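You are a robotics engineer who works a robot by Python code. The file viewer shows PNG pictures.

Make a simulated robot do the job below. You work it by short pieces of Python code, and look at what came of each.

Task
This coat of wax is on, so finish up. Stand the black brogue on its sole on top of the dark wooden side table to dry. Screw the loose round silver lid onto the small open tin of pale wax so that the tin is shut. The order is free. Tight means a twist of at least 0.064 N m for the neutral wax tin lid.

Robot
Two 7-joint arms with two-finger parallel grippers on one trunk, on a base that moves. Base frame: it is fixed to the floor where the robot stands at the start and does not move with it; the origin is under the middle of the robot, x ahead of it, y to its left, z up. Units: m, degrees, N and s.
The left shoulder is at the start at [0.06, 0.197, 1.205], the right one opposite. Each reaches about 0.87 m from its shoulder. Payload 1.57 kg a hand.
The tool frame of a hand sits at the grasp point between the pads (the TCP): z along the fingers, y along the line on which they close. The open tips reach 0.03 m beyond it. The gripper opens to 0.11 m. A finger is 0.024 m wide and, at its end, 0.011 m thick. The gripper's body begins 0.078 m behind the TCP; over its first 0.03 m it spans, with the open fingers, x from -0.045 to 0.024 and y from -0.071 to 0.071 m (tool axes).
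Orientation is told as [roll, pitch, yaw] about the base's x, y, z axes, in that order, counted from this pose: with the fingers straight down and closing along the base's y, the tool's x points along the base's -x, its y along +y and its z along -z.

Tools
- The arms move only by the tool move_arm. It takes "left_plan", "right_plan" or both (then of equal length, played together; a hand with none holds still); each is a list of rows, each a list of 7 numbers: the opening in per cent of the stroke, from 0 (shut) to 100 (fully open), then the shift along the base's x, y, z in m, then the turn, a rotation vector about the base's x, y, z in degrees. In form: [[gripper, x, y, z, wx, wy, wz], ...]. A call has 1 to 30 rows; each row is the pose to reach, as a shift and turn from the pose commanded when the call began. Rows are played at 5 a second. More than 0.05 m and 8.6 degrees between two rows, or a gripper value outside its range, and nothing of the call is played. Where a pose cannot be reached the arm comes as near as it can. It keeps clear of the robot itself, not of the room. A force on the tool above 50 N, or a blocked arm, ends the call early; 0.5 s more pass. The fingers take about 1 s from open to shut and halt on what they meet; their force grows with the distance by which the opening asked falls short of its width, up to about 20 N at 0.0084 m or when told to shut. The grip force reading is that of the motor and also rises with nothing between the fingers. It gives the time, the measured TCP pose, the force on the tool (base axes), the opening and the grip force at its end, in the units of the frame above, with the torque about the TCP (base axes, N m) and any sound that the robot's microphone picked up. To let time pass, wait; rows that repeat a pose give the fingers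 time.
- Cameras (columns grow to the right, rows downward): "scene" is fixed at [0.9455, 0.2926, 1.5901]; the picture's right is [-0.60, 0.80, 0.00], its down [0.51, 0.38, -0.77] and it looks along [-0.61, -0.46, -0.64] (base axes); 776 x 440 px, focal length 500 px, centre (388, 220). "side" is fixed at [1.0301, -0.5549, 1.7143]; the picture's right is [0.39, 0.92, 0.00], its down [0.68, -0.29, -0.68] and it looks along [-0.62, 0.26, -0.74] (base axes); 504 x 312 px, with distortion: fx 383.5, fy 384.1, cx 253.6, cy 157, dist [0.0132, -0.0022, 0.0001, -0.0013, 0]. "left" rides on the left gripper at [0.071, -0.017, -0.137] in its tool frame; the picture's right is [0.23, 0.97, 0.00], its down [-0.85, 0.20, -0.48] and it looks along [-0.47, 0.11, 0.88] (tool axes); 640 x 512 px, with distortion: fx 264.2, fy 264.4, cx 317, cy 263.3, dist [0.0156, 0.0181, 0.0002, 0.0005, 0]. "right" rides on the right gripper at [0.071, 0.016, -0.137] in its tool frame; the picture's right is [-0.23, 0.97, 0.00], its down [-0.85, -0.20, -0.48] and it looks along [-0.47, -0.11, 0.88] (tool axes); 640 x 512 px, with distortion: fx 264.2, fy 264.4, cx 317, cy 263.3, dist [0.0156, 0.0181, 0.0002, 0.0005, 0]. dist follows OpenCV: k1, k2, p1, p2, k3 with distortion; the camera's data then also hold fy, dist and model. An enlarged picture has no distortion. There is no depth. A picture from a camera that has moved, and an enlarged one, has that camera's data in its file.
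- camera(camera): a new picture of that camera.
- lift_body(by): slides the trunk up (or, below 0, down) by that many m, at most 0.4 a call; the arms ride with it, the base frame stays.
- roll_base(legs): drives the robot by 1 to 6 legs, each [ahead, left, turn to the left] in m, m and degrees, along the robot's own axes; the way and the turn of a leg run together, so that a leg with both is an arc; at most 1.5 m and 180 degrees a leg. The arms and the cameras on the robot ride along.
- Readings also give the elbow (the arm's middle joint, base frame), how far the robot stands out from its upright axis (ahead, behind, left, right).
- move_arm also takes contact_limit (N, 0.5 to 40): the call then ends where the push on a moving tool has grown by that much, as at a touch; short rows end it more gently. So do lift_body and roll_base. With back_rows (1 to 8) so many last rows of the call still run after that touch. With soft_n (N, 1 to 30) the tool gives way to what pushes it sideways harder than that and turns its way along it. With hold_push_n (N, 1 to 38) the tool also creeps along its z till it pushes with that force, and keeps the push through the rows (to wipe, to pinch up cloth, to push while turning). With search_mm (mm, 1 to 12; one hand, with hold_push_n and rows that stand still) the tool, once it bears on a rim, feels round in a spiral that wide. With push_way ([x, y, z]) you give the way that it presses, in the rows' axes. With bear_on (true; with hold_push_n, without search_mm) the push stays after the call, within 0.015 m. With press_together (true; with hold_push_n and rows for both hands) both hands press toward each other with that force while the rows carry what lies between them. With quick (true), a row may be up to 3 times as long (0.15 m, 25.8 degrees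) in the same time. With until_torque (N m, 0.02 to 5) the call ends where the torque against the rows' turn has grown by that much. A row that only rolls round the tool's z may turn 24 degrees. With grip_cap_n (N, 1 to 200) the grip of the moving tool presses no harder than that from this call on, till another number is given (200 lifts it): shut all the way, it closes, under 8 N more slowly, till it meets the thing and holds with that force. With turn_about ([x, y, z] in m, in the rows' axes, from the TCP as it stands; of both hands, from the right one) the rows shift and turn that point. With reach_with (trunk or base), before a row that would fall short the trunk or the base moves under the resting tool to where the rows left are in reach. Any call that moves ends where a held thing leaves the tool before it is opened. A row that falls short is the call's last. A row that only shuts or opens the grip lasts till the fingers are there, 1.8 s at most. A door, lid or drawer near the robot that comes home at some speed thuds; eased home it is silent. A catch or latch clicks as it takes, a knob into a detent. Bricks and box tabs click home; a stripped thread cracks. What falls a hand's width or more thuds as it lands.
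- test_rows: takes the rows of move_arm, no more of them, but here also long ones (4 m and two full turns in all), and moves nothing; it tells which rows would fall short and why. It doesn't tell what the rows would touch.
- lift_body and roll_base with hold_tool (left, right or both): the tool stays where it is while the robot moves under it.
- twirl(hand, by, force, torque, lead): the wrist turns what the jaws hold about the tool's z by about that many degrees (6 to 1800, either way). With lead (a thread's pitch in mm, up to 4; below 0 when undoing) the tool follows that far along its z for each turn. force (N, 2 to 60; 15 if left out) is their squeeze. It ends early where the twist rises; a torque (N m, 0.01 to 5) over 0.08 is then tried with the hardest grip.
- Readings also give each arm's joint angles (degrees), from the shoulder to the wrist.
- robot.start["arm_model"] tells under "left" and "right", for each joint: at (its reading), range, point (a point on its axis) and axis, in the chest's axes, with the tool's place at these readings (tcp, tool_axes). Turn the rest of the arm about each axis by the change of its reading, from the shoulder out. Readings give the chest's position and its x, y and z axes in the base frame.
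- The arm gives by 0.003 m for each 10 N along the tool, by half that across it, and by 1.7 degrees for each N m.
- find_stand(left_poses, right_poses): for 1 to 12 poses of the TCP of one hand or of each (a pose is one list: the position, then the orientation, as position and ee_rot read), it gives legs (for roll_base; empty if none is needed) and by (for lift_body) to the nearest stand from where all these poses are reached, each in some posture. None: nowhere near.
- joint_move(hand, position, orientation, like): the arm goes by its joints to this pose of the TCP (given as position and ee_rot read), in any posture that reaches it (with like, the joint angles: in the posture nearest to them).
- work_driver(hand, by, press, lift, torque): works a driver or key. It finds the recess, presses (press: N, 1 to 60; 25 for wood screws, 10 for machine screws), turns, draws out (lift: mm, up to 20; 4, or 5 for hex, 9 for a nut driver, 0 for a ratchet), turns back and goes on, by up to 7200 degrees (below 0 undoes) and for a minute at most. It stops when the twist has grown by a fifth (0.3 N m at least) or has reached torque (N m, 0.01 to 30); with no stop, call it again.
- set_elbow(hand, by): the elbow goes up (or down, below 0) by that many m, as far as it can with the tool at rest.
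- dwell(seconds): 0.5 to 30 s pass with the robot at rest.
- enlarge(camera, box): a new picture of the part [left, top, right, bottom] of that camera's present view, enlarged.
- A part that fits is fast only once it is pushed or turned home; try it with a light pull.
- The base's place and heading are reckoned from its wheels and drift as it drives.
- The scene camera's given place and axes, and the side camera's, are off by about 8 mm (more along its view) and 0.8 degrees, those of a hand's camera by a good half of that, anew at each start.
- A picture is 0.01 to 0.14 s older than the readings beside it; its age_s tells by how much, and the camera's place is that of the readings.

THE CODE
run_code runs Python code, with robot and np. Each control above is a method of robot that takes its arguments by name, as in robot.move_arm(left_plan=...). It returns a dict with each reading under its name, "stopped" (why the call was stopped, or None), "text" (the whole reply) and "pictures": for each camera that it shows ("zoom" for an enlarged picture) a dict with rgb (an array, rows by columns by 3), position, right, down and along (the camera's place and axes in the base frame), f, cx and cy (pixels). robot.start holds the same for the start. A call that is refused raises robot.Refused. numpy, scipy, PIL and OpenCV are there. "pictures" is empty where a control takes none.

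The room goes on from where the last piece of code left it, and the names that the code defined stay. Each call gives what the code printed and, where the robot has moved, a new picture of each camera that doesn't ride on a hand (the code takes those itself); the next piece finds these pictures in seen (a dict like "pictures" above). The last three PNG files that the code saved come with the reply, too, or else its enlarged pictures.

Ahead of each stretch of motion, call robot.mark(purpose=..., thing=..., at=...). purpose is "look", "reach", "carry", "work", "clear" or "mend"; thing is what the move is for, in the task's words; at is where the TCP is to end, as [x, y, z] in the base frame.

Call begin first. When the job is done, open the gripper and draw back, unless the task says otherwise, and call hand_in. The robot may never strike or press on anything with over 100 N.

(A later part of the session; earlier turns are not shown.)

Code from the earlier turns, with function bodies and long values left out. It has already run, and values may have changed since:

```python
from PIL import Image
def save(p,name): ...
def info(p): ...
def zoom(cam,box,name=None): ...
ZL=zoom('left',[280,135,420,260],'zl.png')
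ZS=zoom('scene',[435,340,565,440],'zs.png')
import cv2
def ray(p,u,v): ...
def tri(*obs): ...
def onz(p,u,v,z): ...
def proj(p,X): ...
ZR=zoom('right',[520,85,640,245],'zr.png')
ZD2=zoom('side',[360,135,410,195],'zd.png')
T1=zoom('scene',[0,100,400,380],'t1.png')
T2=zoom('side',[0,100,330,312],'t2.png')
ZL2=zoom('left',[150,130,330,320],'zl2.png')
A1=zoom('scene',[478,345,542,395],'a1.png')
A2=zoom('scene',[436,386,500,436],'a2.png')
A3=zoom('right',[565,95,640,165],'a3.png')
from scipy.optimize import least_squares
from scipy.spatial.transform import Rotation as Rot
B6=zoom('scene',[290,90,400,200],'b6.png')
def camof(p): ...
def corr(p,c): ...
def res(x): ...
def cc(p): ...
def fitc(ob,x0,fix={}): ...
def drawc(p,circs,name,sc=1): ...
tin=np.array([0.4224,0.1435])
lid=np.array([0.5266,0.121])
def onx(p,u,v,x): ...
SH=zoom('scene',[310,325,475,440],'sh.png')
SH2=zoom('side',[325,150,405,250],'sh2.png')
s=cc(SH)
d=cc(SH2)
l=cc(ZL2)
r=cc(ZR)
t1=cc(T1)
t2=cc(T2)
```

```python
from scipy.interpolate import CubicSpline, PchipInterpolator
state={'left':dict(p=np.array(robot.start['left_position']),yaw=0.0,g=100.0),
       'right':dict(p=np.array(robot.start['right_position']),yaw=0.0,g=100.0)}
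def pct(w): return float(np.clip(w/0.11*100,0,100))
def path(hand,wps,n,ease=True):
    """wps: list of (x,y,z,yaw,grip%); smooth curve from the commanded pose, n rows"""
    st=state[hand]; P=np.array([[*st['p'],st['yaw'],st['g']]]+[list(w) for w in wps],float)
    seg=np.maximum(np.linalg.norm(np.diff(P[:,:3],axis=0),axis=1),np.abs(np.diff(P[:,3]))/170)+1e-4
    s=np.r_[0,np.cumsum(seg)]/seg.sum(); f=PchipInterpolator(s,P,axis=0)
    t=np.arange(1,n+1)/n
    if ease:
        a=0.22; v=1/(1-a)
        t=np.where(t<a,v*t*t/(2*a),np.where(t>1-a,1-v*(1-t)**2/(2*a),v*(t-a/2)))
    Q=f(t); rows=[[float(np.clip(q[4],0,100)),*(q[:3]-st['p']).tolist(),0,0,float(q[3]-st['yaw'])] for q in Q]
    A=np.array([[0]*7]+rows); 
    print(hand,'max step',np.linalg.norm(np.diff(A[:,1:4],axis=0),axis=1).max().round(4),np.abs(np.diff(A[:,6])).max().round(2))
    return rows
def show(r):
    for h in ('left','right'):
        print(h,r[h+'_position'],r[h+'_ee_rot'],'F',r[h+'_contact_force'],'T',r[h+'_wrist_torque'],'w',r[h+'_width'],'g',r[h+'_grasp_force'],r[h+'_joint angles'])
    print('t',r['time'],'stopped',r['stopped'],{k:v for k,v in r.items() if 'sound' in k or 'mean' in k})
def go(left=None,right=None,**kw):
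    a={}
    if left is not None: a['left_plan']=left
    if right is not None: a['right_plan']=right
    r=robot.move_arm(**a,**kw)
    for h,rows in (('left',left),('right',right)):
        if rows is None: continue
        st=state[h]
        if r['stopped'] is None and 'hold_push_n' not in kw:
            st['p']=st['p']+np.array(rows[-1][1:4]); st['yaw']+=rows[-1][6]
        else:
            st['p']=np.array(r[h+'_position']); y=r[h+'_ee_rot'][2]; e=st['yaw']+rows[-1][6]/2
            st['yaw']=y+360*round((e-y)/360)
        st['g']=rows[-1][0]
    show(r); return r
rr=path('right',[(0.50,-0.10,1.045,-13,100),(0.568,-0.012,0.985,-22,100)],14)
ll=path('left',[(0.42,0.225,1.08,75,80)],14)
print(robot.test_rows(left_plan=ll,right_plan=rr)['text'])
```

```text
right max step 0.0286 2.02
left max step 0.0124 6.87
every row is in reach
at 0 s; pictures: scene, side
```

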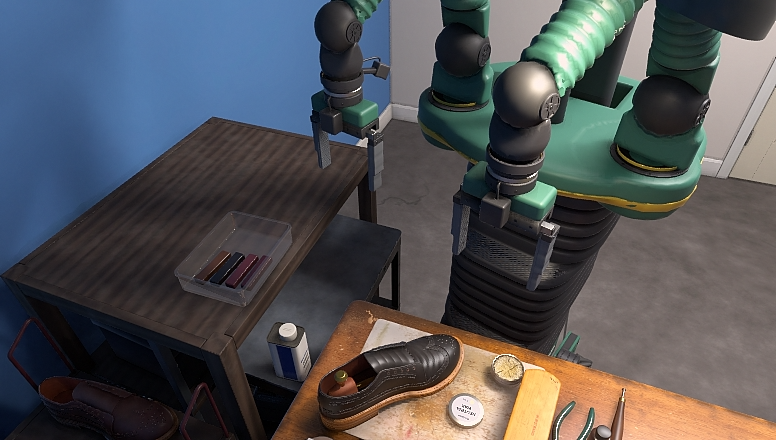

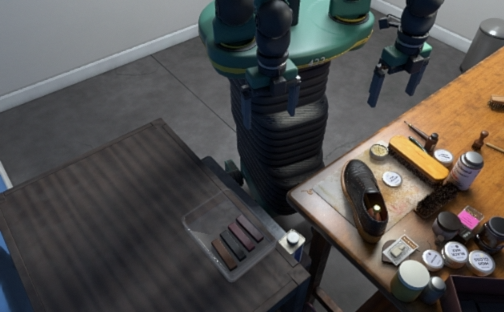

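```python
robot.mark(purpose='reach',thing='black brogue',at=[0.568,-0.012,0.985])
r=go(left=ll,right=rr)
R1=robot.camera(camera='right')['pictures']['right']; save(R1,'r1.png')
L1=robot.camera(camera='left')['pictures']['left']; save(L1,'l1.png')
poses={'L1':r,'R1':r}
ZL1=zoom('left',[200,100,440,300])
save(ZL1,'zl1.png')
```

```text
left [0.4174, 0.2253, 1.0821] [-0.1, 0.0, 74.9] F [-0.7, -0.8, 0.0] T [0.0, -0.01, 0.02] w 0.0879 g 0.2 [-5.9, 11.9, -11.4, 119.0, 3.2, 49.1, 67.6]
right [0.5684, -0.0117, 0.9882] [-0.1, 0.2, -21.8] F [-0.4, 0.2, -0.5] T [-0.01, -0.01, 0.0] w 0.1099 g 0.0 [-20.9, 50.4, -1.4, 73.5, 1.5, 56.1, 40.9]
t 4.0 stopped None {}
at 4 s; pictures: scene, side, r1.png, l1.png, zl1.png
```

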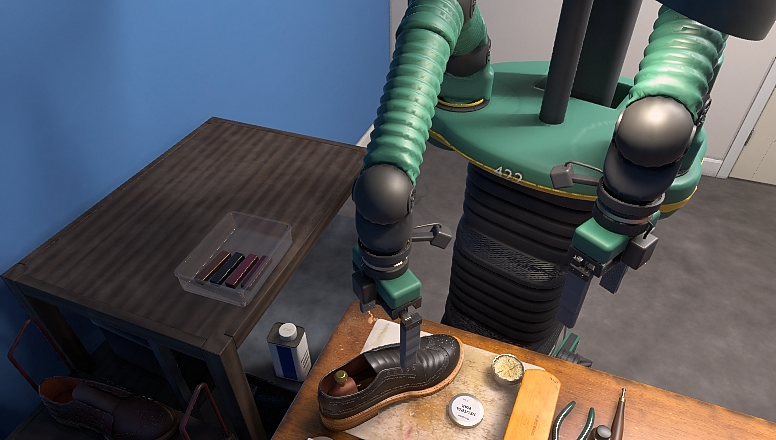

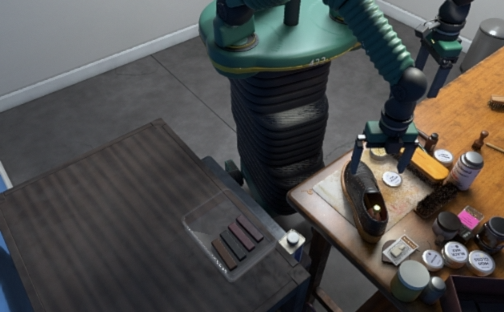

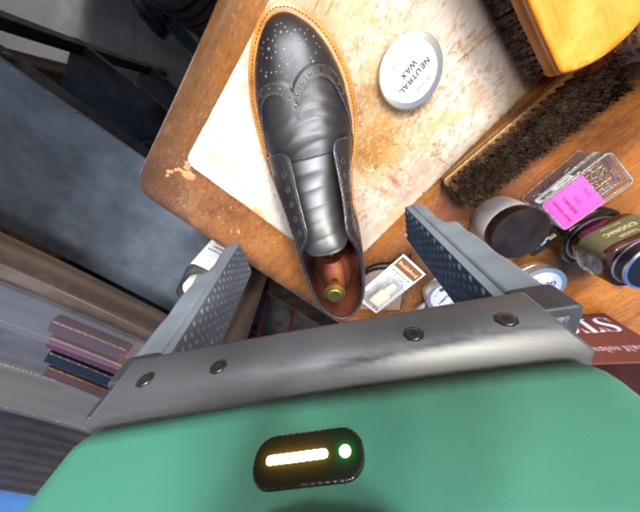

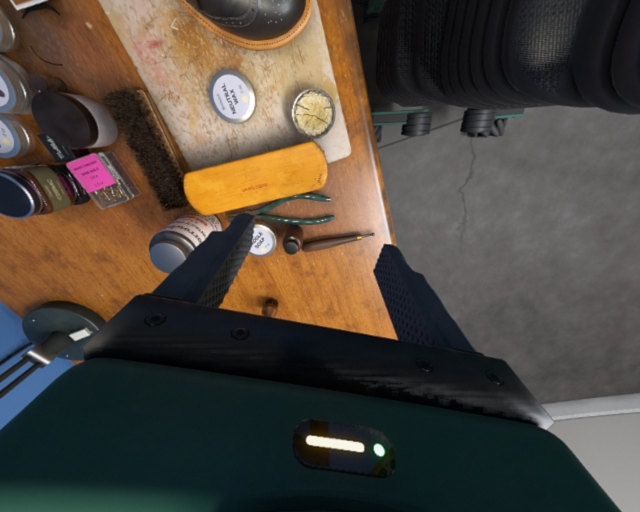

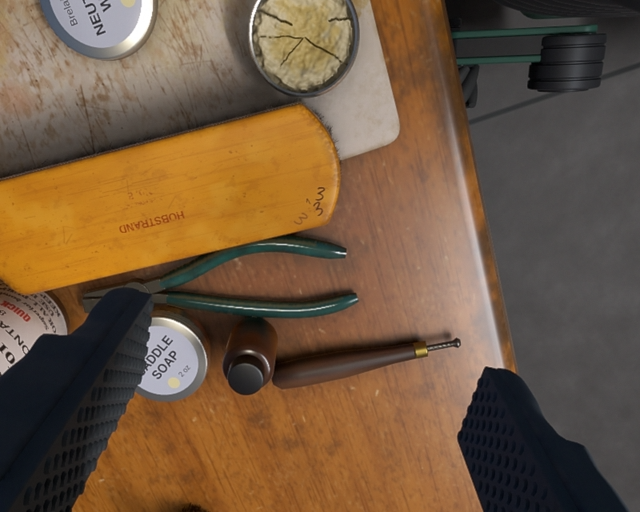

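```python
ZR1=zoom('right',[220,60,420,330])
def foot(p,c,yaw,w,z,im,col):
    ey=np.array([-np.sin(np.radians(yaw)),np.cos(np.radians(yaw)),0]); ex=np.array([ey[1],-ey[0],0])
    for sg in (1,-1):
        pts=[proj(p,np.array([c[0],c[1],z])+sg*ey*a+ex*b) for a,b in ((w/2,0.012),(w/2,-0.012),(w/2+0.011,-0.012),(w/2+0.011,0.012))]
        cv2.polylines(im,[np.round(pts).astype(np.int32)],True,col,1)
    cv2.circle(im,tuple(np.round(proj(p,[c[0],c[1],z])).astype(int).tolist()),2,col,-1)
im=np.ascontiguousarray(ZR1['rgb']).copy()
foot(ZR1,(0.568,-0.012),-22,0.11,0.825,im,(255,0,0)); foot(ZR1,(0.568,-0.012),-22,0.11,0.88,im,(0,255,0))
for X in ([0.6422,-0.0439,0.9103],[0.4987,0.0163,0.8617],[0.5877,-0.0413,0.9033],[0.6013,-0.0012,0.9013]):
    cv2.circle(im,tuple(np.round(proj(ZR1,X)).astype(int).tolist()),3,(0,255,255),1)
Image.fromarray(im).save('o1.png')
print(proj(ZL1,[0.4221,0.1443,0.8228]))
```

```text
[301.82790443  32.75676978]
at 4 s; pictures: o1.png
```

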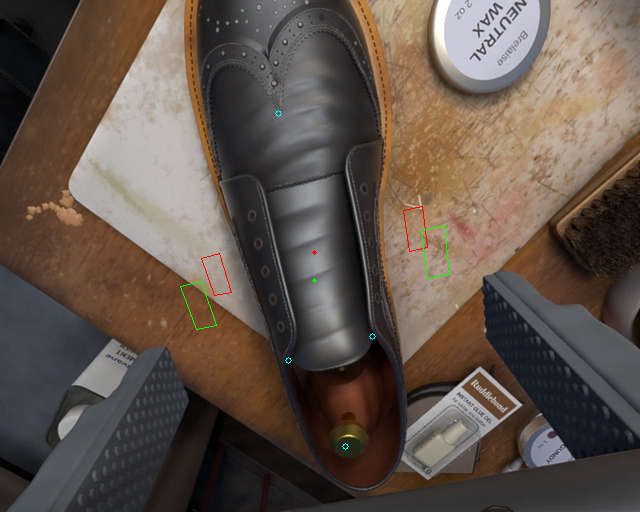

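```python
robot.mark(purpose='reach',thing='black brogue',at=[0.567,-0.011,0.847])
rows=path('right',[(0.567,-0.011,0.846,-22,100)],8)
r=go(right=rows)
if r['stopped'] is None and abs(r['right_contact_force'][2])<4:
    r=go(right=[[0,0,0,0,0,0,0]])
R2=robot.camera(camera='right')['pictures']['right']; save(R2,'r1.png')
z=zoom('scene',[310,300,490,440],'z.png')
```

```text
right max step 0.0223 0.0
left [0.4186, 0.2267, 1.0815] [-0.1, 0.0, 74.9] F [0.1, 0.9, -0.7] T [0.0, 0.01, 0.0] w 0.0879 g 0.0 [-5.9, 12.0, -11.4, 119.0, 3.2, 49.1, 67.5]
right [0.5666, -0.0098, 0.8464] [-0.2, 0.3, -21.8] F [-0.3, 0.1, 0.5] T [0.01, -0.01, 0.02] w 0.1099 g 0.0 [-21.0, 67.0, -1.3, 69.8, 1.9, 43.4, 40.9]
t 6.0 stopped None {}
left [0.4184, 0.2267, 1.0815] [-0.1, 0.0, 74.9] F [0.0, 0.2, -0.3] T [0.02, -0.02, 0.02] w 0.0879 g 0.0 [-5.9, 12.0, -11.4, 119.0, 3.2, 49.1, 67.5]
right [0.5656, -0.0114, 0.8473] [-0.3, 0.0, -21.8] F [-0.9, -1.4, 2.8] T [0.43, -0.07, 0.06] w 0.0864 g 19.6 [-21.2, 66.8, -1.5, 70.2, 1.8, 43.0, 41.0]
t 7.1 stopped None {'left_mean force': [-0.27, 0.47, 0.08], 'right_mean force': [-0.2, -0.19, 0.92]}
at 7 s; pictures: scene, side, r1.png, z.png
```

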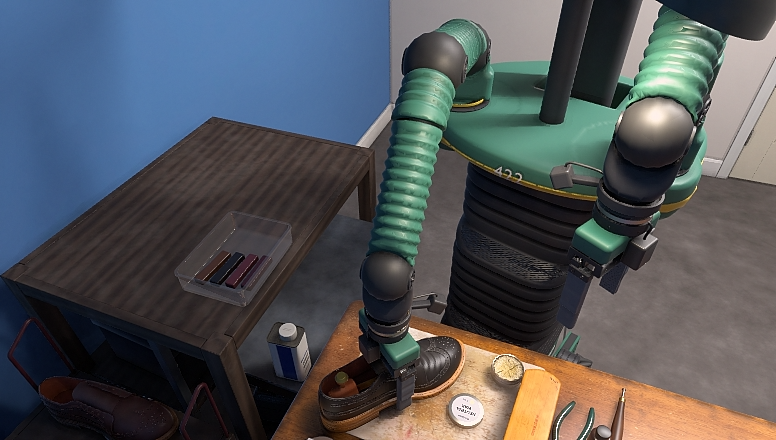

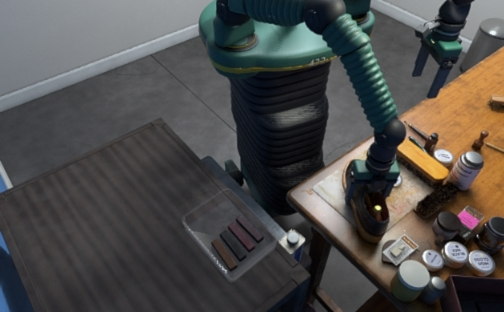

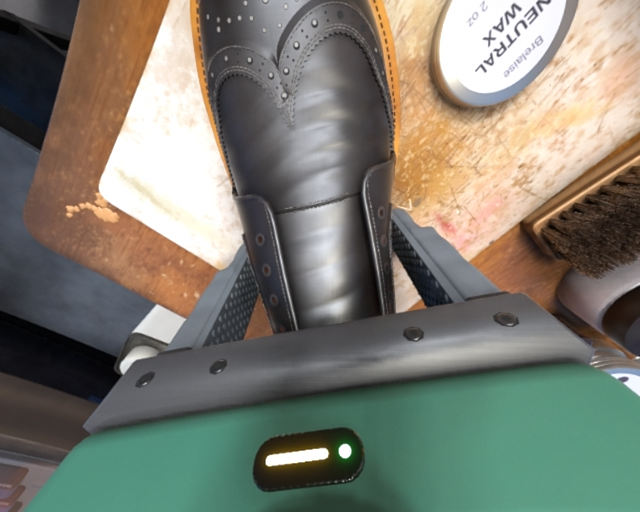

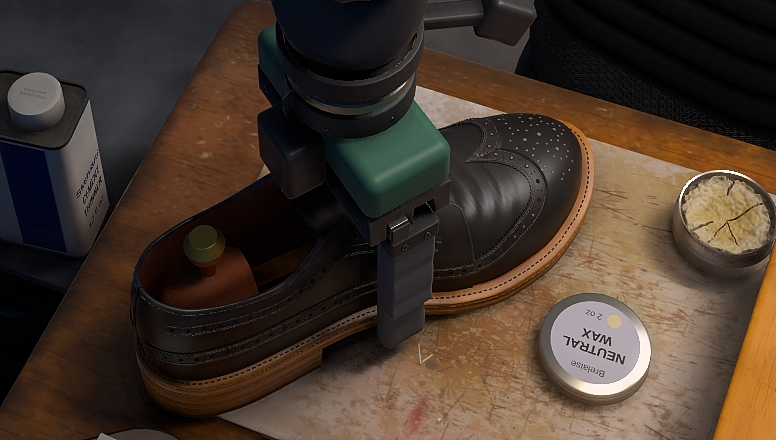

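```python
robot.mark(purpose='carry',thing='black brogue',at=[0.562,-0.03,0.97])
state['right']['g']=0
rows=path('right',[(0.567,-0.012,0.89,-22,0),(0.562,-0.03,0.97,-23,0)],8)
r=go(right=rows)
R3=robot.camera(camera='right')['pictures']['right']; save(R3,'r1.png')
z=zoom('scene',[290,240,490,420],'z.png')
z2=zoom('side',[310,110,430,240],'z2.png')
```

```text
right max step 0.0204 0.31
left [0.419, 0.2267, 1.0813] [-0.1, 0.1, 74.9] F [0.2, 1.1, -0.3] T [0.01, -0.02, -0.03] w 0.0879 g 0.0 [-5.9, 11.9, -11.4, 119.0, 3.2, 49.1, 67.5]
right [0.5605, -0.0305, 0.9731] [0.0, 0.0, -22.8] F [-0.7, -0.2, -7.2] T [-0.05, -0.04, 0.02] w 0.0784 g 20.0 [-19.9, 49.4, -2.1, 78.5, 1.9, 52.0, 40.2]
t 9.5 stopped None {}
at 10 s; pictures: scene, side, r1.png, z.png, z2.png
```

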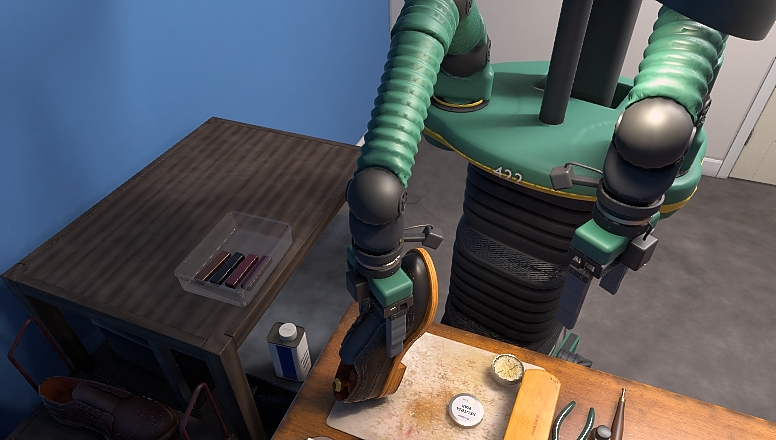

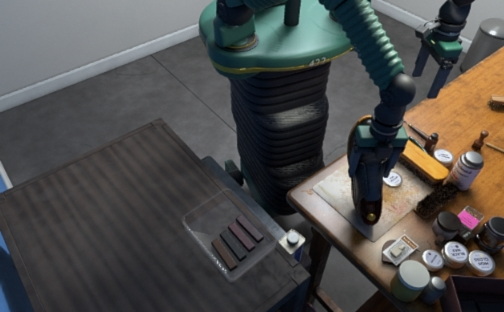

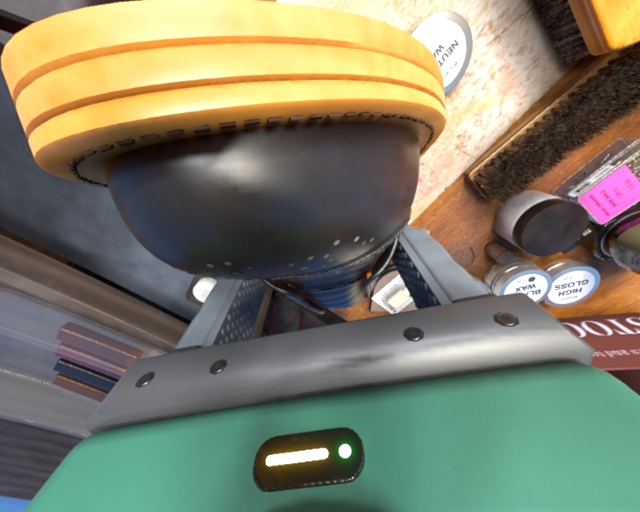

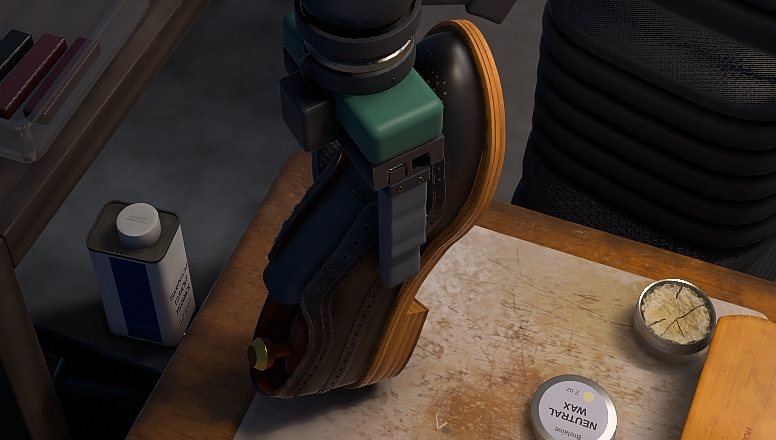

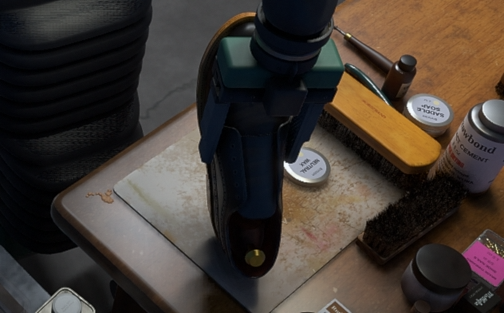

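```python
P1=zoom('scene',[320,310,440,420],'z.png')
P2=zoom('side',[335,160,400,235],'z2.png')
P3=zoom('scene',[350,235,470,345],'z3.png')
```

```text
at 10 s; pictures: z.png, z2.png, z3.png
```

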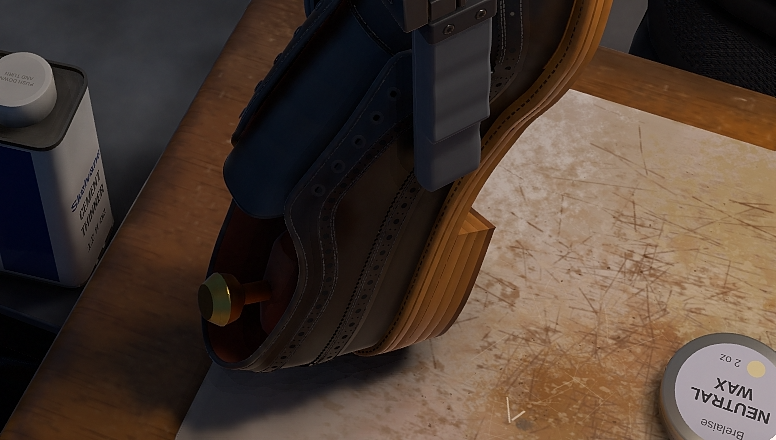

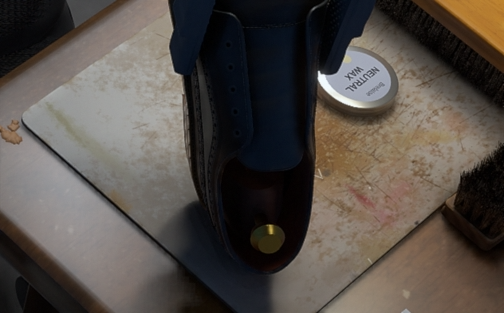

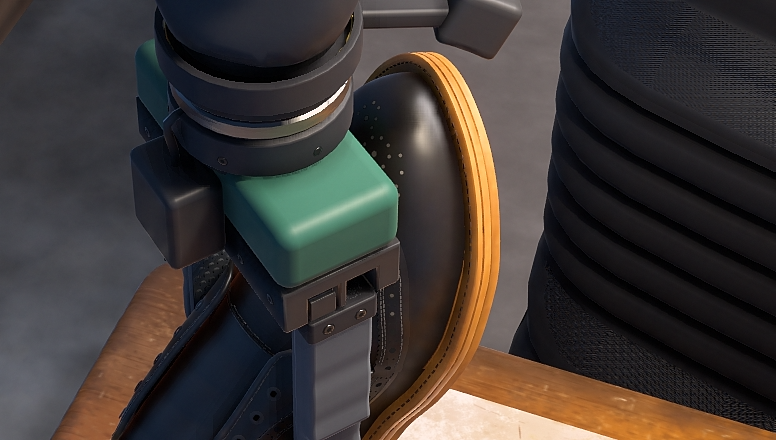

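```python
s=cc(SH)
ey5=onz(s,373,186,0.888); print(ey5)
ob=[([0.6422,-0.0439,0.9103],cc(P1),205,302,1),([0.6422,-0.0439,0.9103],cc(P2),270,243,1),
    ([0.5427,0.0271,0.87],cc(P1),397,95,1),(ey5,cc(P1),318,189,.7),([0.6161,0.0069,0.805],cc(P1),495,228,1),
    ([0.418,0.042,0.827],cc(P3),410,55,.3),([0.6013,-0.0012,0.9013],cc(P2),304,160,.5),([0.5877,-0.0413,0.9033],cc(P2),243,163,.5)]
g0=np.array([0.5656,-0.0114,0.8473]); g1=np.array(r['right_position'])
def T(v,X): return Rot.from_rotvec(v[:3]).apply(np.array(X)-g0)+g1+v[3:]
f=lambda v: np.concatenate([w*(proj(p,T(v,X))-[a,b])/p['f']*1000 for X,p,a,b,w in ob])
sl=least_squares(f,[0.4,1.0,0,0,0,0]); v=sl.x
print(np.degrees(v[:3]).round(1),np.degrees(np.linalg.norm(v[:3])),v[3:].round(4),sl.fun.round(1))
for n,X in dict(heelbot=[0.684,-0.053,0.805],heeltop=[0.684,-0.053,0.905],heelmid=[0.688,-0.054,0.86],toe=[0.418,0.042,0.825],wing=[0.4987,0.0163,0.8617],knob=[0.6422,-0.0439,0.9103]).items(): print(n,T(v,X).round(4))
Rm=Rot.from_rotvec(v[:3]); print('lateral axis',Rm.apply([np.sin(np.radians(21)),np.cos(np.radians(21)),0]).round(3),'long',Rm.apply([np.cos(np.radians(21)),-np.sin(np.radians(21)),0]).round(3))
print(r['text'])
```

```text
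[0.5854 0.0065 0.888 ]
[30.3 62.3  4. ] 69.39096385805439 [ 0.0044  0.0044 -0.0406] [-0.6 -0.6 -0.2 -0.9 -0.5 -1.   1.7  1.7 -0.1  0.3 -0.9  1.2  1.5 -0.9
 -1.2  1.6]
heelbot [ 0.5766 -0.0102  0.8016]
heeltop [ 0.6622 -0.0478  0.837 ]
heelmid [ 0.6254 -0.0305  0.8173]
toe [ 0.4863 -0.0164  1.0699]
wing [ 0.5509 -0.0279  1.005 ]
knob [ 0.6487 -0.0547  0.8773]
lateral axis [0.358 0.926 0.117] long [ 0.372 -0.026 -0.928]
time: 9.5
left_position: [0.419, 0.2267, 1.0813]
left_ee_rot: [-0.1, 0.1, 74.9]
left_contact_force: [0.2, 1.1, -0.3]
left_wrist_torque: [0.01, -0.02, -0.03]
left_width: 0.0879
left_grasp_force: 0.0
left_joint angles: [-5.9, 11.9, -11.4, 119.0, 3.2, 49.1, 67.5]
left_elbow: [0.1549, 0.1945, 1.5031]
right_position: [0.5605, -0.0305, 0.9731]
right_ee_rot: [0.0, 0.0, -22.8]
right_contact_force: [-0.7, -0.2, -7.2]
right_wrist_torque: [-0.05, -0.04, 0.02]
right_width: 0.0784
right_grasp_force: 20.0
right_joint angles: [-19.9, 49.4, -2.1, 78.5, 1.9, 52.0, 40.2]
right_elbow: [0.3025, -0.1126, 1.3804]
right joints allow a turn about the tool's z of: [70.0, -250.0]
trunk travel left (down, up): [-0.7, 0.29]
robot x, y, heading: [0.0042, 0.0032, 0.2]
stands out: [0.612, 0.324, 0.304, 0.297]
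chest position: [0.0038, 0.0006, 1.2031]
chest axes: [[1.0, 0.0, -0.0033], [0.0, 1.0, -0.0008], [0.0033, 0.0008, 1.0]]
at 10 s; pictures: none, as the robot has not moved
```

```python
robot.mark(purpose='carry',thing='black brogue',at=[0.558,-0.036,1.008])
rows=path('right',[(0.558,-0.036,1.005,-23,0)],5)
rows+= [rows[-1]]*2
r=go(right=rows)
R4=robot.camera(camera='right')['pictures']['right']; save(R4,'r1.png')
P4=zoom('scene',[290,230,490,420],'z.png')
P5=zoom('side',[325,130,410,235],'z2.png')
g1b=np.array(r['right_position'])
for X,p in (([0.6422,-0.0439,0.9103],P4),([0.6161,0.0069,0.805],P4),([0.6422,-0.0439,0.9103],P5)):
    print(proj(cc(p),T(v,X)+g1b-g1))
```

```text
right max step 0.0092 0.0
left [0.4194, 0.2259, 1.082] [-0.1, 0.1, 74.9] F [0.5, 0.4, 0.5] T [0.03, 0.01, 0.0] w 0.0879 g 0.2 [-5.9, 11.9, -11.4, 119.1, 3.2, 49.1, 67.5]
right [0.5589, -0.0361, 1.007] [-0.1, -0.1, -22.9] F [-0.2, -0.3, -8.4] T [-0.06, -0.11, -0.02] w 0.0784 g 19.8 [-19.7, 44.9, -2.3, 79.8, 1.7, 55.2, 39.9]
t 11.6 stopped None {'left_mean force': [0.01, 0.1, 0.14], 'right_mean force': [0.14, 0.12, -8.91]}
[249.57437646 325.44035722]
[422.04144172 283.34866161]
[266.92961643 240.26657922]
at 12 s; pictures: scene, side, r1.png, z.png, z2.png
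```

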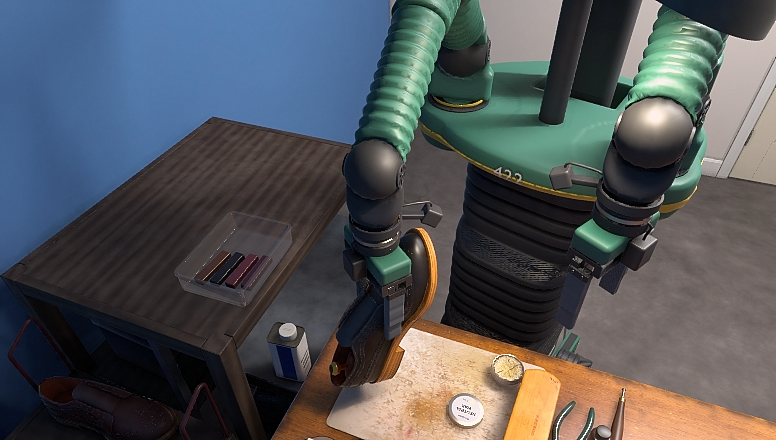

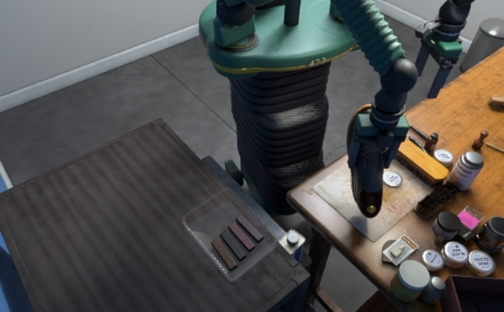

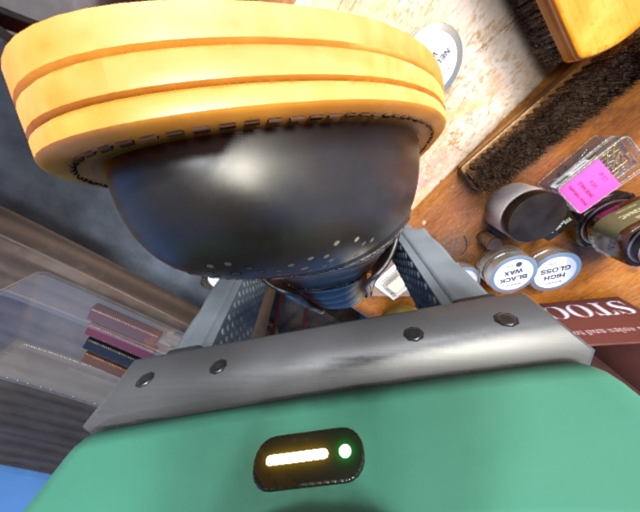

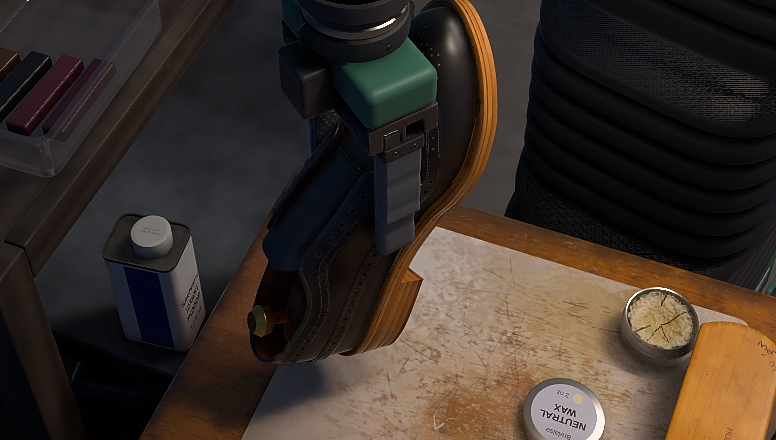

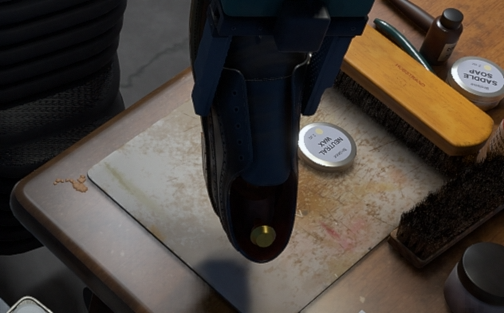

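```python
robot.mark(purpose='carry',thing='black brogue',at=[0.345,-0.635,1.075])
rows=path('right',[(0.54,-0.11,1.085,-29,0),(0.47,-0.35,1.115,-49,0),(0.39,-0.54,1.105,-66,0),(0.345,-0.635,1.075,-73,0)],24)
t=robot.test_rows(right_plan=rows)['text']; print(t)
if 'every row' in t:
    r=go(right=rows)
    R5=robot.camera(camera='right')['pictures']['right']; save(R5,'r1.png')
    P6=zoom('scene',[130,40,350,230],'z.png')
    P7=zoom('side',[40,60,220,240],'z2.png')
```

```text
right max step 0.0384 3.11
every row is in reach
left [0.4179, 0.2236, 1.0819] [0.0, -0.1, 74.9] F [-0.4, 0.0, 0.5] T [0.02, 0.02, 0.0] w 0.0879 g 0.1 [-5.7, 12.1, -11.5, 118.9, 3.3, 49.1, 67.2]
right [0.3446, -0.6347, 1.0772] [-0.2, 0.2, -73.0] F [0.8, 0.2, -9.5] T [-0.09, 0.03, 0.02] w 0.0784 g 19.9 [42.4, 41.0, -23.4, 76.1, 16.3, 66.2, 5.6]
t 17.6 stopped None {}
at 18 s; pictures: scene, side, r1.png, z.png, z2.png
```

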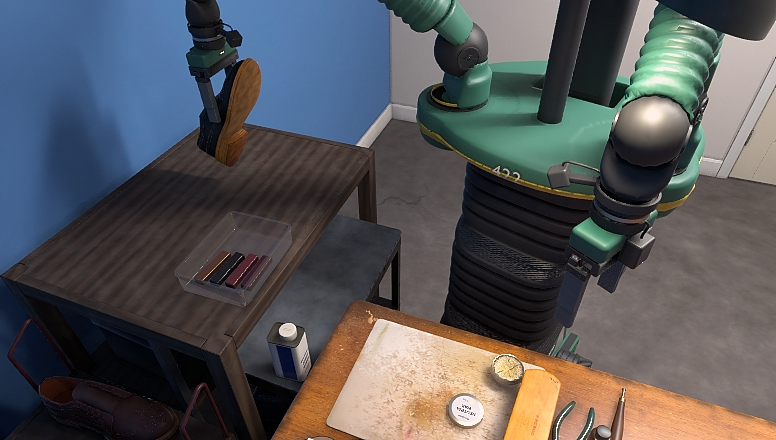

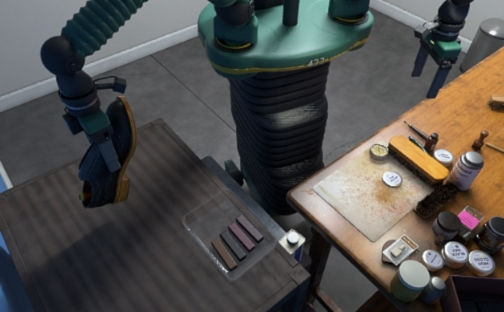

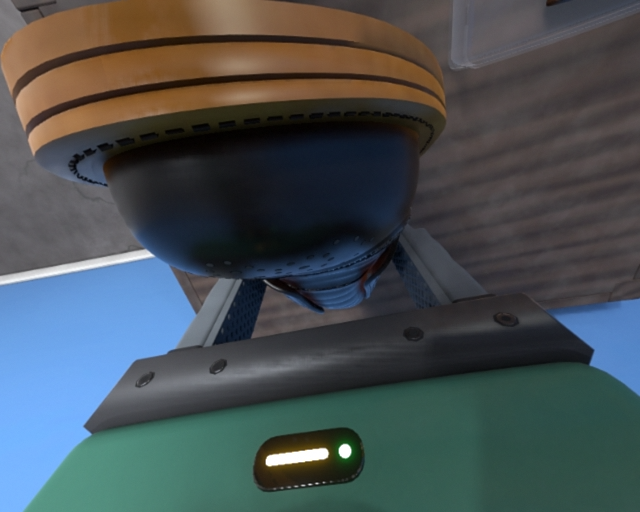

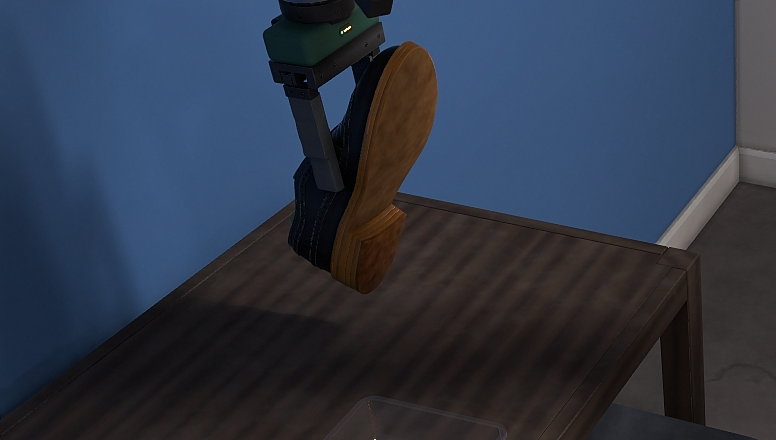

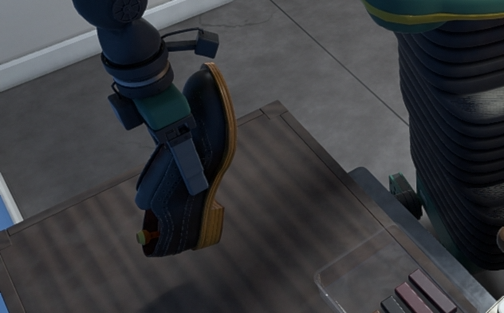

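```python
P6=zoom('scene',[185,50,290,175],'z.png')
P7=zoom('side',[60,88,160,215],'z2.png')
P8=zoom('side',[70,160,150,215],'z3.png')
def Rtool(rr,h):  # orientation relative to the reference pose
    return Rot.from_euler('xyz',rr[h+'_ee_rot'],degrees=True)
Rh1=Rot.from_euler('xyz',[0,0,-22.8],degrees=True)
# shoe (original world coordinates) -> hand frame
def toH(v,X): return Rh1.inv().apply(T(v,X)-g1)
def now(v,X,rr): return Rtool(rr,'right').apply(toH(v,X))+np.array(rr['right_position'])
for n,X in dict(knob=[0.6422,-0.0439,0.9103],breastL=[0.6161,0.0069,0.805],breastR=[0.597,-0.06,0.805],heel=[0.684,-0.053,0.805],toe=[0.418,0.042,0.827]).items():
    Y=now(v,X,r); print(n,Y.round(4),proj(cc(P6),Y).round(),proj(cc(P7),Y).round(),proj(cc(P8),Y).round())
```

```text
knob [ 0.3821 -0.7177  0.9811] [250. 290.] [178. 274.] [ 82. 224.]
breastL [ 0.3813 -0.5981  0.988 ] [363. 336.] [302. 231.] [367. 124.]
breastR [ 0.3174 -0.622   0.9744] [419. 302.] [270. 202.] [293.  57.]
heel [ 0.3697 -0.6337  0.9056] [368. 416.] [284. 282.] [327. 244.]
toe [ 0.3088 -0.5707  1.175 ] [422.  29.] [267.  32.] [ 287. -334.]
at 18 s; pictures: z.png, z2.png, z3.png
```

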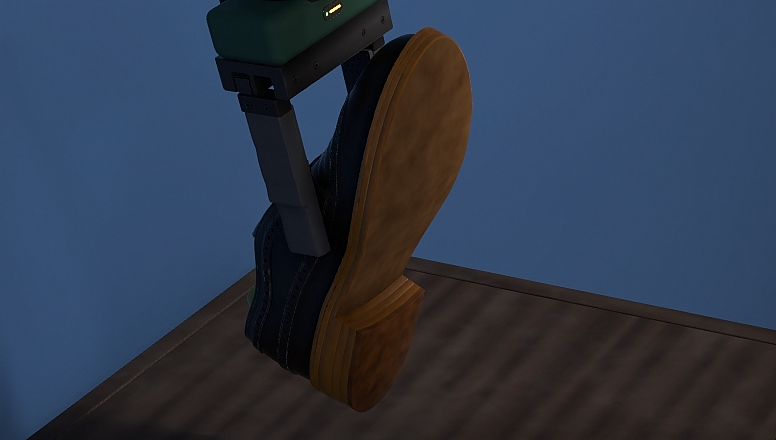

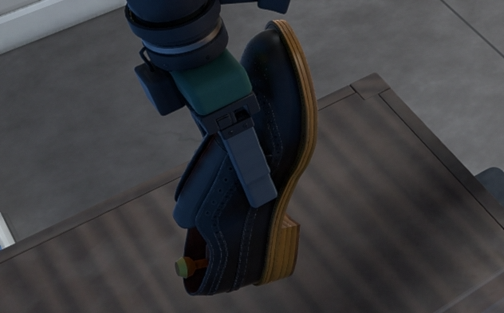

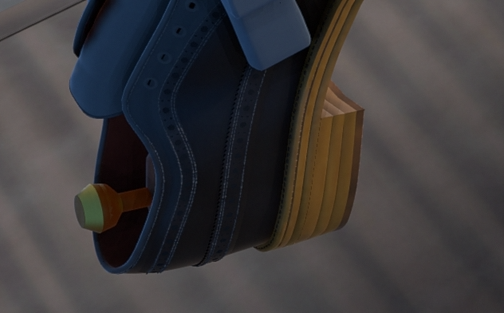

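```python
r2=r
ob2=[([0.6422,-0.0439,0.9103],cc(P8),79,210,1),([0.6161,0.0069,0.805],cc(P6),356,331,1),([0.6161,0.0069,0.805],cc(P8),364,110,1),
     ([0.418,0.042,0.827],cc(P7),272,21,.4),([0.418,0.042,0.827],cc(P6),420,31,.3),(ey5,cc(P8),151,86,.7)]
def f2(w):
    v_=w[:6];off=w[6:9]; bR=np.array([0.6161,0.0069,0.805])+w[9]*np.array([-np.sin(np.radians(20)),-np.cos(np.radians(20)),0])+w[10]*np.array([np.cos(np.radians(20)),-np.sin(np.radians(20)),0])
    out=[f(v_),off/0.004,[w[10]/0.002]]
    for X,p,a,b,k in ob2+[(bR,cc(P6),425,291,1)]:
        out.append(k*(proj(p,now(v_,X,r2)+off)-[a,b])/p['f']*1000)
    return np.concatenate(out)
sl=least_squares(f2,np.r_[v,0,0,0,0.07,0]); w=sl.x; v2=w[:6]
print(np.degrees(v2[:3]).round(1),np.degrees(np.linalg.norm(v2[:3])),w[3:].round(4)); print(sl.fun.round(1))
Rs=Rtool(r2,'right')*Rh1.inv()*Rot.from_rotvec(v2[:3])   # shoe now relative to its level pose
up=Rs.apply([0,0,1]); print('shoe up',up.round(3))
ax=np.cross(up,[0,0,1]); ang=np.degrees(np.arccos(up[2])); ax/=np.linalg.norm(ax); print(ax.round(3),ang)
print('tool y',Rtool(r2,'right').apply([0,1,0]).round(3))
sole=np.array([[0.684,-0.053,0.805],[0.6748,-0.0242,0.805],[0.6554,-0.0792,0.805],[0.6161,0.0069,0.805],[0.597,-0.06,0.805],[0.50,0.06,0.805],[0.48,-0.02,0.805],[0.418,0.042,0.815]])
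rel=np.array([now(v2,X,r2) for X in sole])-r2['right_position']
toolpts={'cam':[0.098,0.016,-0.15],'cam2':[0.088,0.036,-0.125],'tip+':[0.012,0.05,0.03],'tip-':[0.012,-0.05,0.03],'body+':[0.024,0.071,-0.078],'body-':[0.024,-0.071,-0.078]}
Rt=Rtool(r2,'right')*Rot.from_matrix(np.diag([-1,1,-1]))
for a in (0,20,40,50,60,64,ang):
    Q=Rot.from_rotvec(ax*np.radians(a)); P=Q.apply(rel); lo=P[:,2].min()
    print(round(a),'low',lo.round(4),(P[:,2]-lo).round(3),'heel',P[0].round(3),'toe',P[-1].round(3),{k:round(float((Q*Rt).apply(x)[2]-lo),3) for k,x in toolpts.items()})
```

```text
[31.6 61.4  3.4] 69.14008504391298 [ 0.0045  0.0052 -0.0401 -0.0013  0.001   0.0062  0.075   0.0022]
[-1.  -1.3 -0.2 -1.2 -0.7 -1.7  1.3  1.2  0.3  2.2 -0.4  1.2  1.5 -1.
 -1.4  1.3 -0.3  0.2  1.6  1.1 -0.4  0.5  2.2 -1.8  0.6  2.  -2.   1.9
  0.8 -2.   2.   0.1 -0.6 -1. ]
shoe up [ 0.236 -0.905  0.355]
[-0.968 -0.252  0.   ] 69.23480822802789
tool y [ 0.956  0.292 -0.003]
0 low -0.1708 [0.    0.021 0.012 0.083 0.068 0.202 0.182 0.264] heel [ 0.028  0.001 -0.171] toe [-0.039  0.076  0.093] {'cam': 0.321, 'cam2': 0.296, 'tip+': 0.141, 'tip-': 0.141, 'body+': 0.249, 'body-': 0.249}
20 low -0.1585 [0.    0.017 0.009 0.067 0.055 0.163 0.147 0.218] heel [ 0.043 -0.055 -0.158] toe [-0.045  0.102  0.059] {'cam': 0.266, 'cam2': 0.246, 'tip+': 0.125, 'tip-': 0.127, 'body+': 0.222, 'body-': 0.225}
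40 low -0.127 [0.    0.011 0.006 0.043 0.036 0.105 0.095 0.145] heel [ 0.055 -0.104 -0.127] toe [-0.049  0.115  0.018] {'cam': 0.179, 'cam2': 0.166, 'tip+': 0.095, 'tip-': 0.098, 'body+': 0.169, 'body-': 0.174}
50 low -0.1052 [0.    0.007 0.004 0.029 0.024 0.071 0.064 0.101] heel [ 0.061 -0.124 -0.105] toe [-0.049  0.116 -0.004] {'cam': 0.127, 'cam2': 0.117, 'tip+': 0.075, 'tip-': 0.078, 'body+': 0.135, 'body-': 0.14}
60 low -0.0802 [0.    0.004 0.002 0.014 0.012 0.035 0.031 0.055] heel [ 0.065 -0.139 -0.08 ] toe [-0.049  0.114 -0.026] {'cam': 0.07, 'cam2': 0.066, 'tip+': 0.053, 'tip-': 0.057, 'body+': 0.096, 'body-': 0.101}
64 low -0.0694 [0.    0.002 0.001 0.008 0.007 0.02  0.018 0.035] heel [ 0.066 -0.144 -0.069] toe [-0.048  0.112 -0.034] {'cam': 0.047, 'cam2': 0.044, 'tip+': 0.043, 'tip-': 0.047, 'body+': 0.08, 'body-': 0.085}
69 low -0.0549 [0.   0.   0.   0.   0.   0.   0.   0.01] heel [ 0.067 -0.15  -0.055] toe [-0.047  0.108 -0.045] {'cam': 0.016, 'cam2': 0.016, 'tip+': 0.031, 'tip-': 0.035, 'body+': 0.058, 'body-': 0.063}
at 18 s; pictures: none, as the robot has not moved
```

```python
def ease(n,a=0.25):
    t=np.arange(1,n+1)/n; vv=1/(1-a)
    return np.where(t<a,vv*t*t/(2*a),np.where(t>1-a,1-vv*(1-t)**2/(2*a),vv*(t-a/2)))
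p0=np.array(r2['right_position']); rows=[]
h0=p0[2]-0.1708-0.85
for t in ease(16):
    a=64*t; Q=Rot.from_rotvec(ax*np.radians(a)); lo=Q.apply(rel)[:,2].min()
    clear=0.016+(h0-0.016)*(1-min(1,t/0.5))**2
    p=np.array([p0[0]-0.02*t,p0[1],0.85+clear-lo])
    rows.append([0,*(p-p0).tolist(),*(ax*a).tolist()])
print(np.round(rows,3)[[0,3,7,11,15]])
t=robot.test_rows(right_plan=rows)['text']; print(t)
if 'every row' in t:
    robot.mark(purpose='carry',thing='black brogue',at=(p0+rows[-1][1:4]).round(3).tolist())
    r=robot.move_arm(right_plan=rows+[rows[-1]]); show(r)
    R6=robot.camera(camera='right')['pictures']['right']; save(R6,'r1.png')
    P9=zoom('scene',[150,70,370,230],'z.png')
    P10=zoom('side',[40,90,220,240],'z2.png')
```

```text
[[ 0.0000e+00 -0.0000e+00  0.0000e+00 -2.0000e-03 -6.4500e-01 -1.6800e-01
   0.0000e+00]
 [ 0.0000e+00 -3.0000e-03  0.0000e+00 -2.6000e-02 -1.0323e+01 -2.6870e+00
   0.0000e+00]
 [ 0.0000e+00 -1.0000e-02  0.0000e+00 -7.0000e-02 -3.0968e+01 -8.0620e+00
   0.0000e+00]
 [ 0.0000e+00 -1.7000e-02  0.0000e+00 -1.1400e-01 -5.1613e+01 -1.3437e+01
   0.0000e+00]
 [ 0.0000e+00 -2.0000e-02  0.0000e+00 -1.4200e-01 -6.1935e+01 -1.6125e+01
   0.0000e+00]]
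every row is in reach
left [0.4184, 0.2207, 1.0827] [-0.1, -0.1, 74.9] F [0.9, 0.1, -0.6] T [-0.03, 0.03, 0.0] w 0.0879 g 0.0 [-5.9, 12.0, -11.4, 118.9, 3.2, 49.1, 67.5]
right [0.3227, -0.6343, 0.9361] [-5.0, -63.8, -69.8] F [0.3, 0.7, -6.9] T [0.1, 0.02, 0.02] w 0.0676 g 18.7 [23.3, 59.3, -24.1, 126.4, 27.2, -55.5, 19.7]
t 21.5 stopped None {}
at 22 s; pictures: scene, side, r1.png, z.png, z2.png
```

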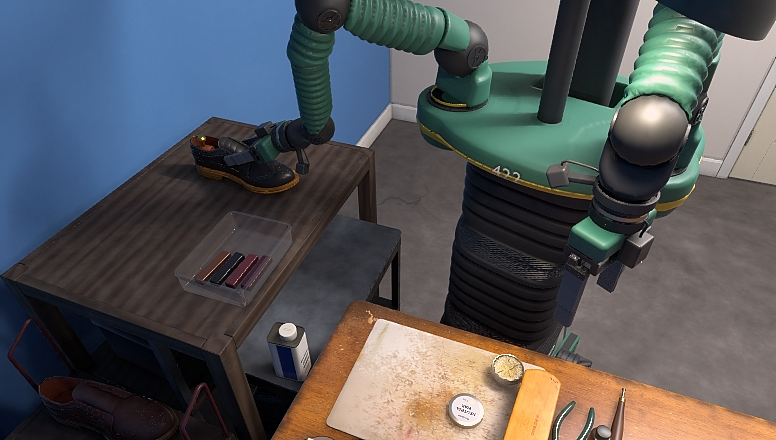

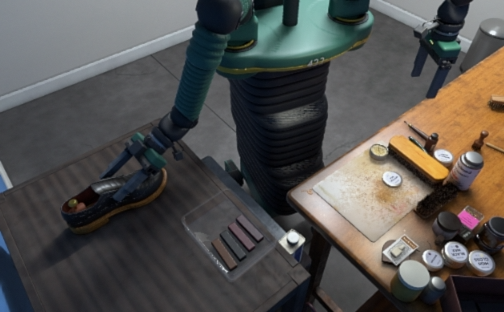

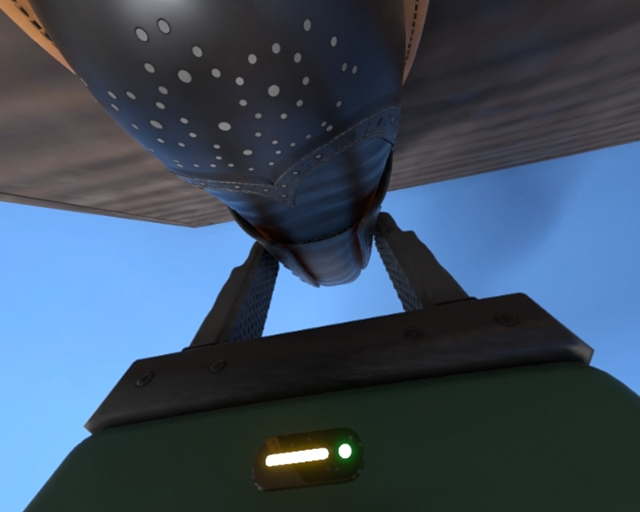

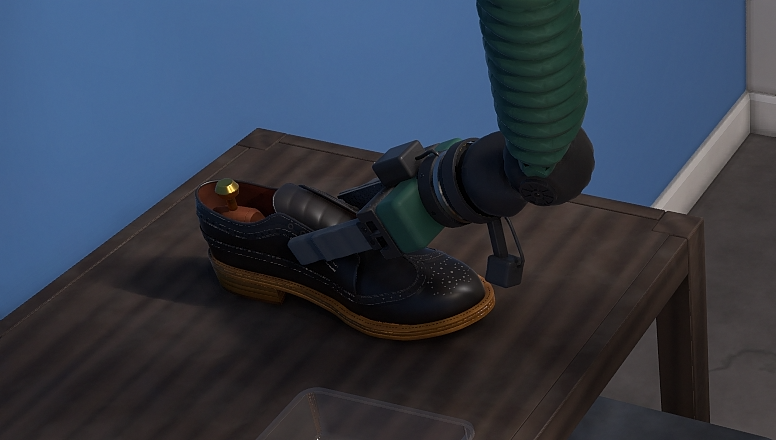

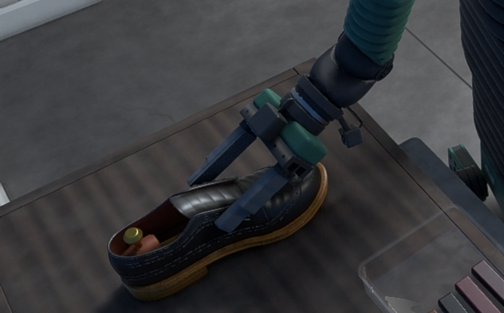

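```python
print('knob',tri((cc(P9),227,183),(cc(P10),132,234)))
print('breastL',tri((cc(P9),281,303),(cc(P10),207,274)))
print('toe',tri((cc(P9),492,286),(cc(P10),325,168)))
P11=zoom('scene',[180,125,310,205],'z.png')
P12=zoom('side',[50,160,180,245],'z2.png')
print(r['text'])
```

```text
knob (array([ 0.3621, -0.7416,  0.9539]), [0.002, 0.002])
breastL (array([ 0.3745, -0.6856,  0.8524]), [0.0023, 0.0023])
toe (array([ 0.2803, -0.5053,  0.8852]), [0.0051, 0.0051])
time: 21.5
left_position: [0.4184, 0.2207, 1.0827]
left_ee_rot: [-0.1, -0.1, 74.9]
left_contact_force: [0.9, 0.1, -0.6]
left_wrist_torque: [-0.03, 0.03, 0.0]
left_width: 0.0879
left_grasp_force: 0.0
left_joint angles: [-5.9, 12.0, -11.4, 118.9, 3.2, 49.1, 67.5]
left_elbow: [0.1583, 0.1944, 1.5029]
right_position: [0.3227, -0.6343, 0.9361]
right_ee_rot: [-5.0, -63.8, -69.8]
right_contact_force: [0.3, 0.7, -6.9]
right_wrist_torque: [0.1, 0.02, 0.02]
right_width: 0.0676
right_grasp_force: 18.7
right_joint angles: [23.3, 59.3, -24.1, 126.4, 27.2, -55.5, 19.7]
right_elbow: [0.3154, -0.3252, 1.3338]
right joints allow a turn about the tool's z of: [280.0, -200.0]
trunk travel left (down, up): [-0.7, 0.29]
robot x, y, heading: [0.0042, 0.0031, 0.2]
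stands out: [0.48, 0.323, 0.304, 0.677]
chest position: [0.0033, -0.0024, 1.2035]
chest axes: [[1.0, 0.0, -0.0023], [0.0, 1.0, 0.0024], [0.0023, -0.0024, 1.0]]
at 22 s; pictures: z.png, z2.png
```

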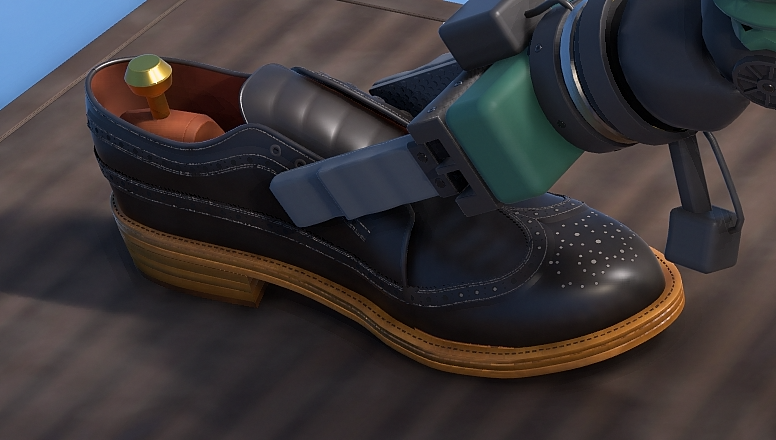

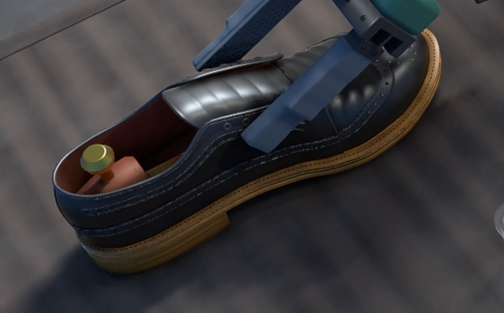

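```python
robot.mark(purpose='carry',thing='black brogue',at=[0.323,-0.634,0.926])
rows=[[0,0,0,-0.002*i,0,0,0] for i in range(1,10)]
r=robot.move_arm(right_plan=rows,contact_limit=7); show(r)
P11=zoom('scene',[180,125,310,205],'z.png')
P12=zoom('side',[50,160,180,245],'z2.png')
```

```text
left [0.418, 0.223, 1.083] [-0.1, -0.1, 74.9] F [-0.2, 0.3, -0.1] T [0.04, -0.04, 0.02] w 0.0879 g 0.0 [-5.9, 12.1, -11.4, 118.8, 3.2, 49.1, 67.5]
right [0.322, -0.6328, 0.9327] [-3.9, -64.0, -70.8] F [-0.8, -0.7, -2.3] T [0.11, -0.18, 0.02] w 0.0673 g 18.6 [23.5, 59.7, -23.8, 126.2, 27.1, -55.9, 20.3]
t 23.1 stopped stopped in row 4 (right hand): the force on the tool changed by as much as was asked; the commanded pose now lies on the row's line, as far along as the tool got {}
at 23 s; pictures: scene, side, z.png, z2.png
```

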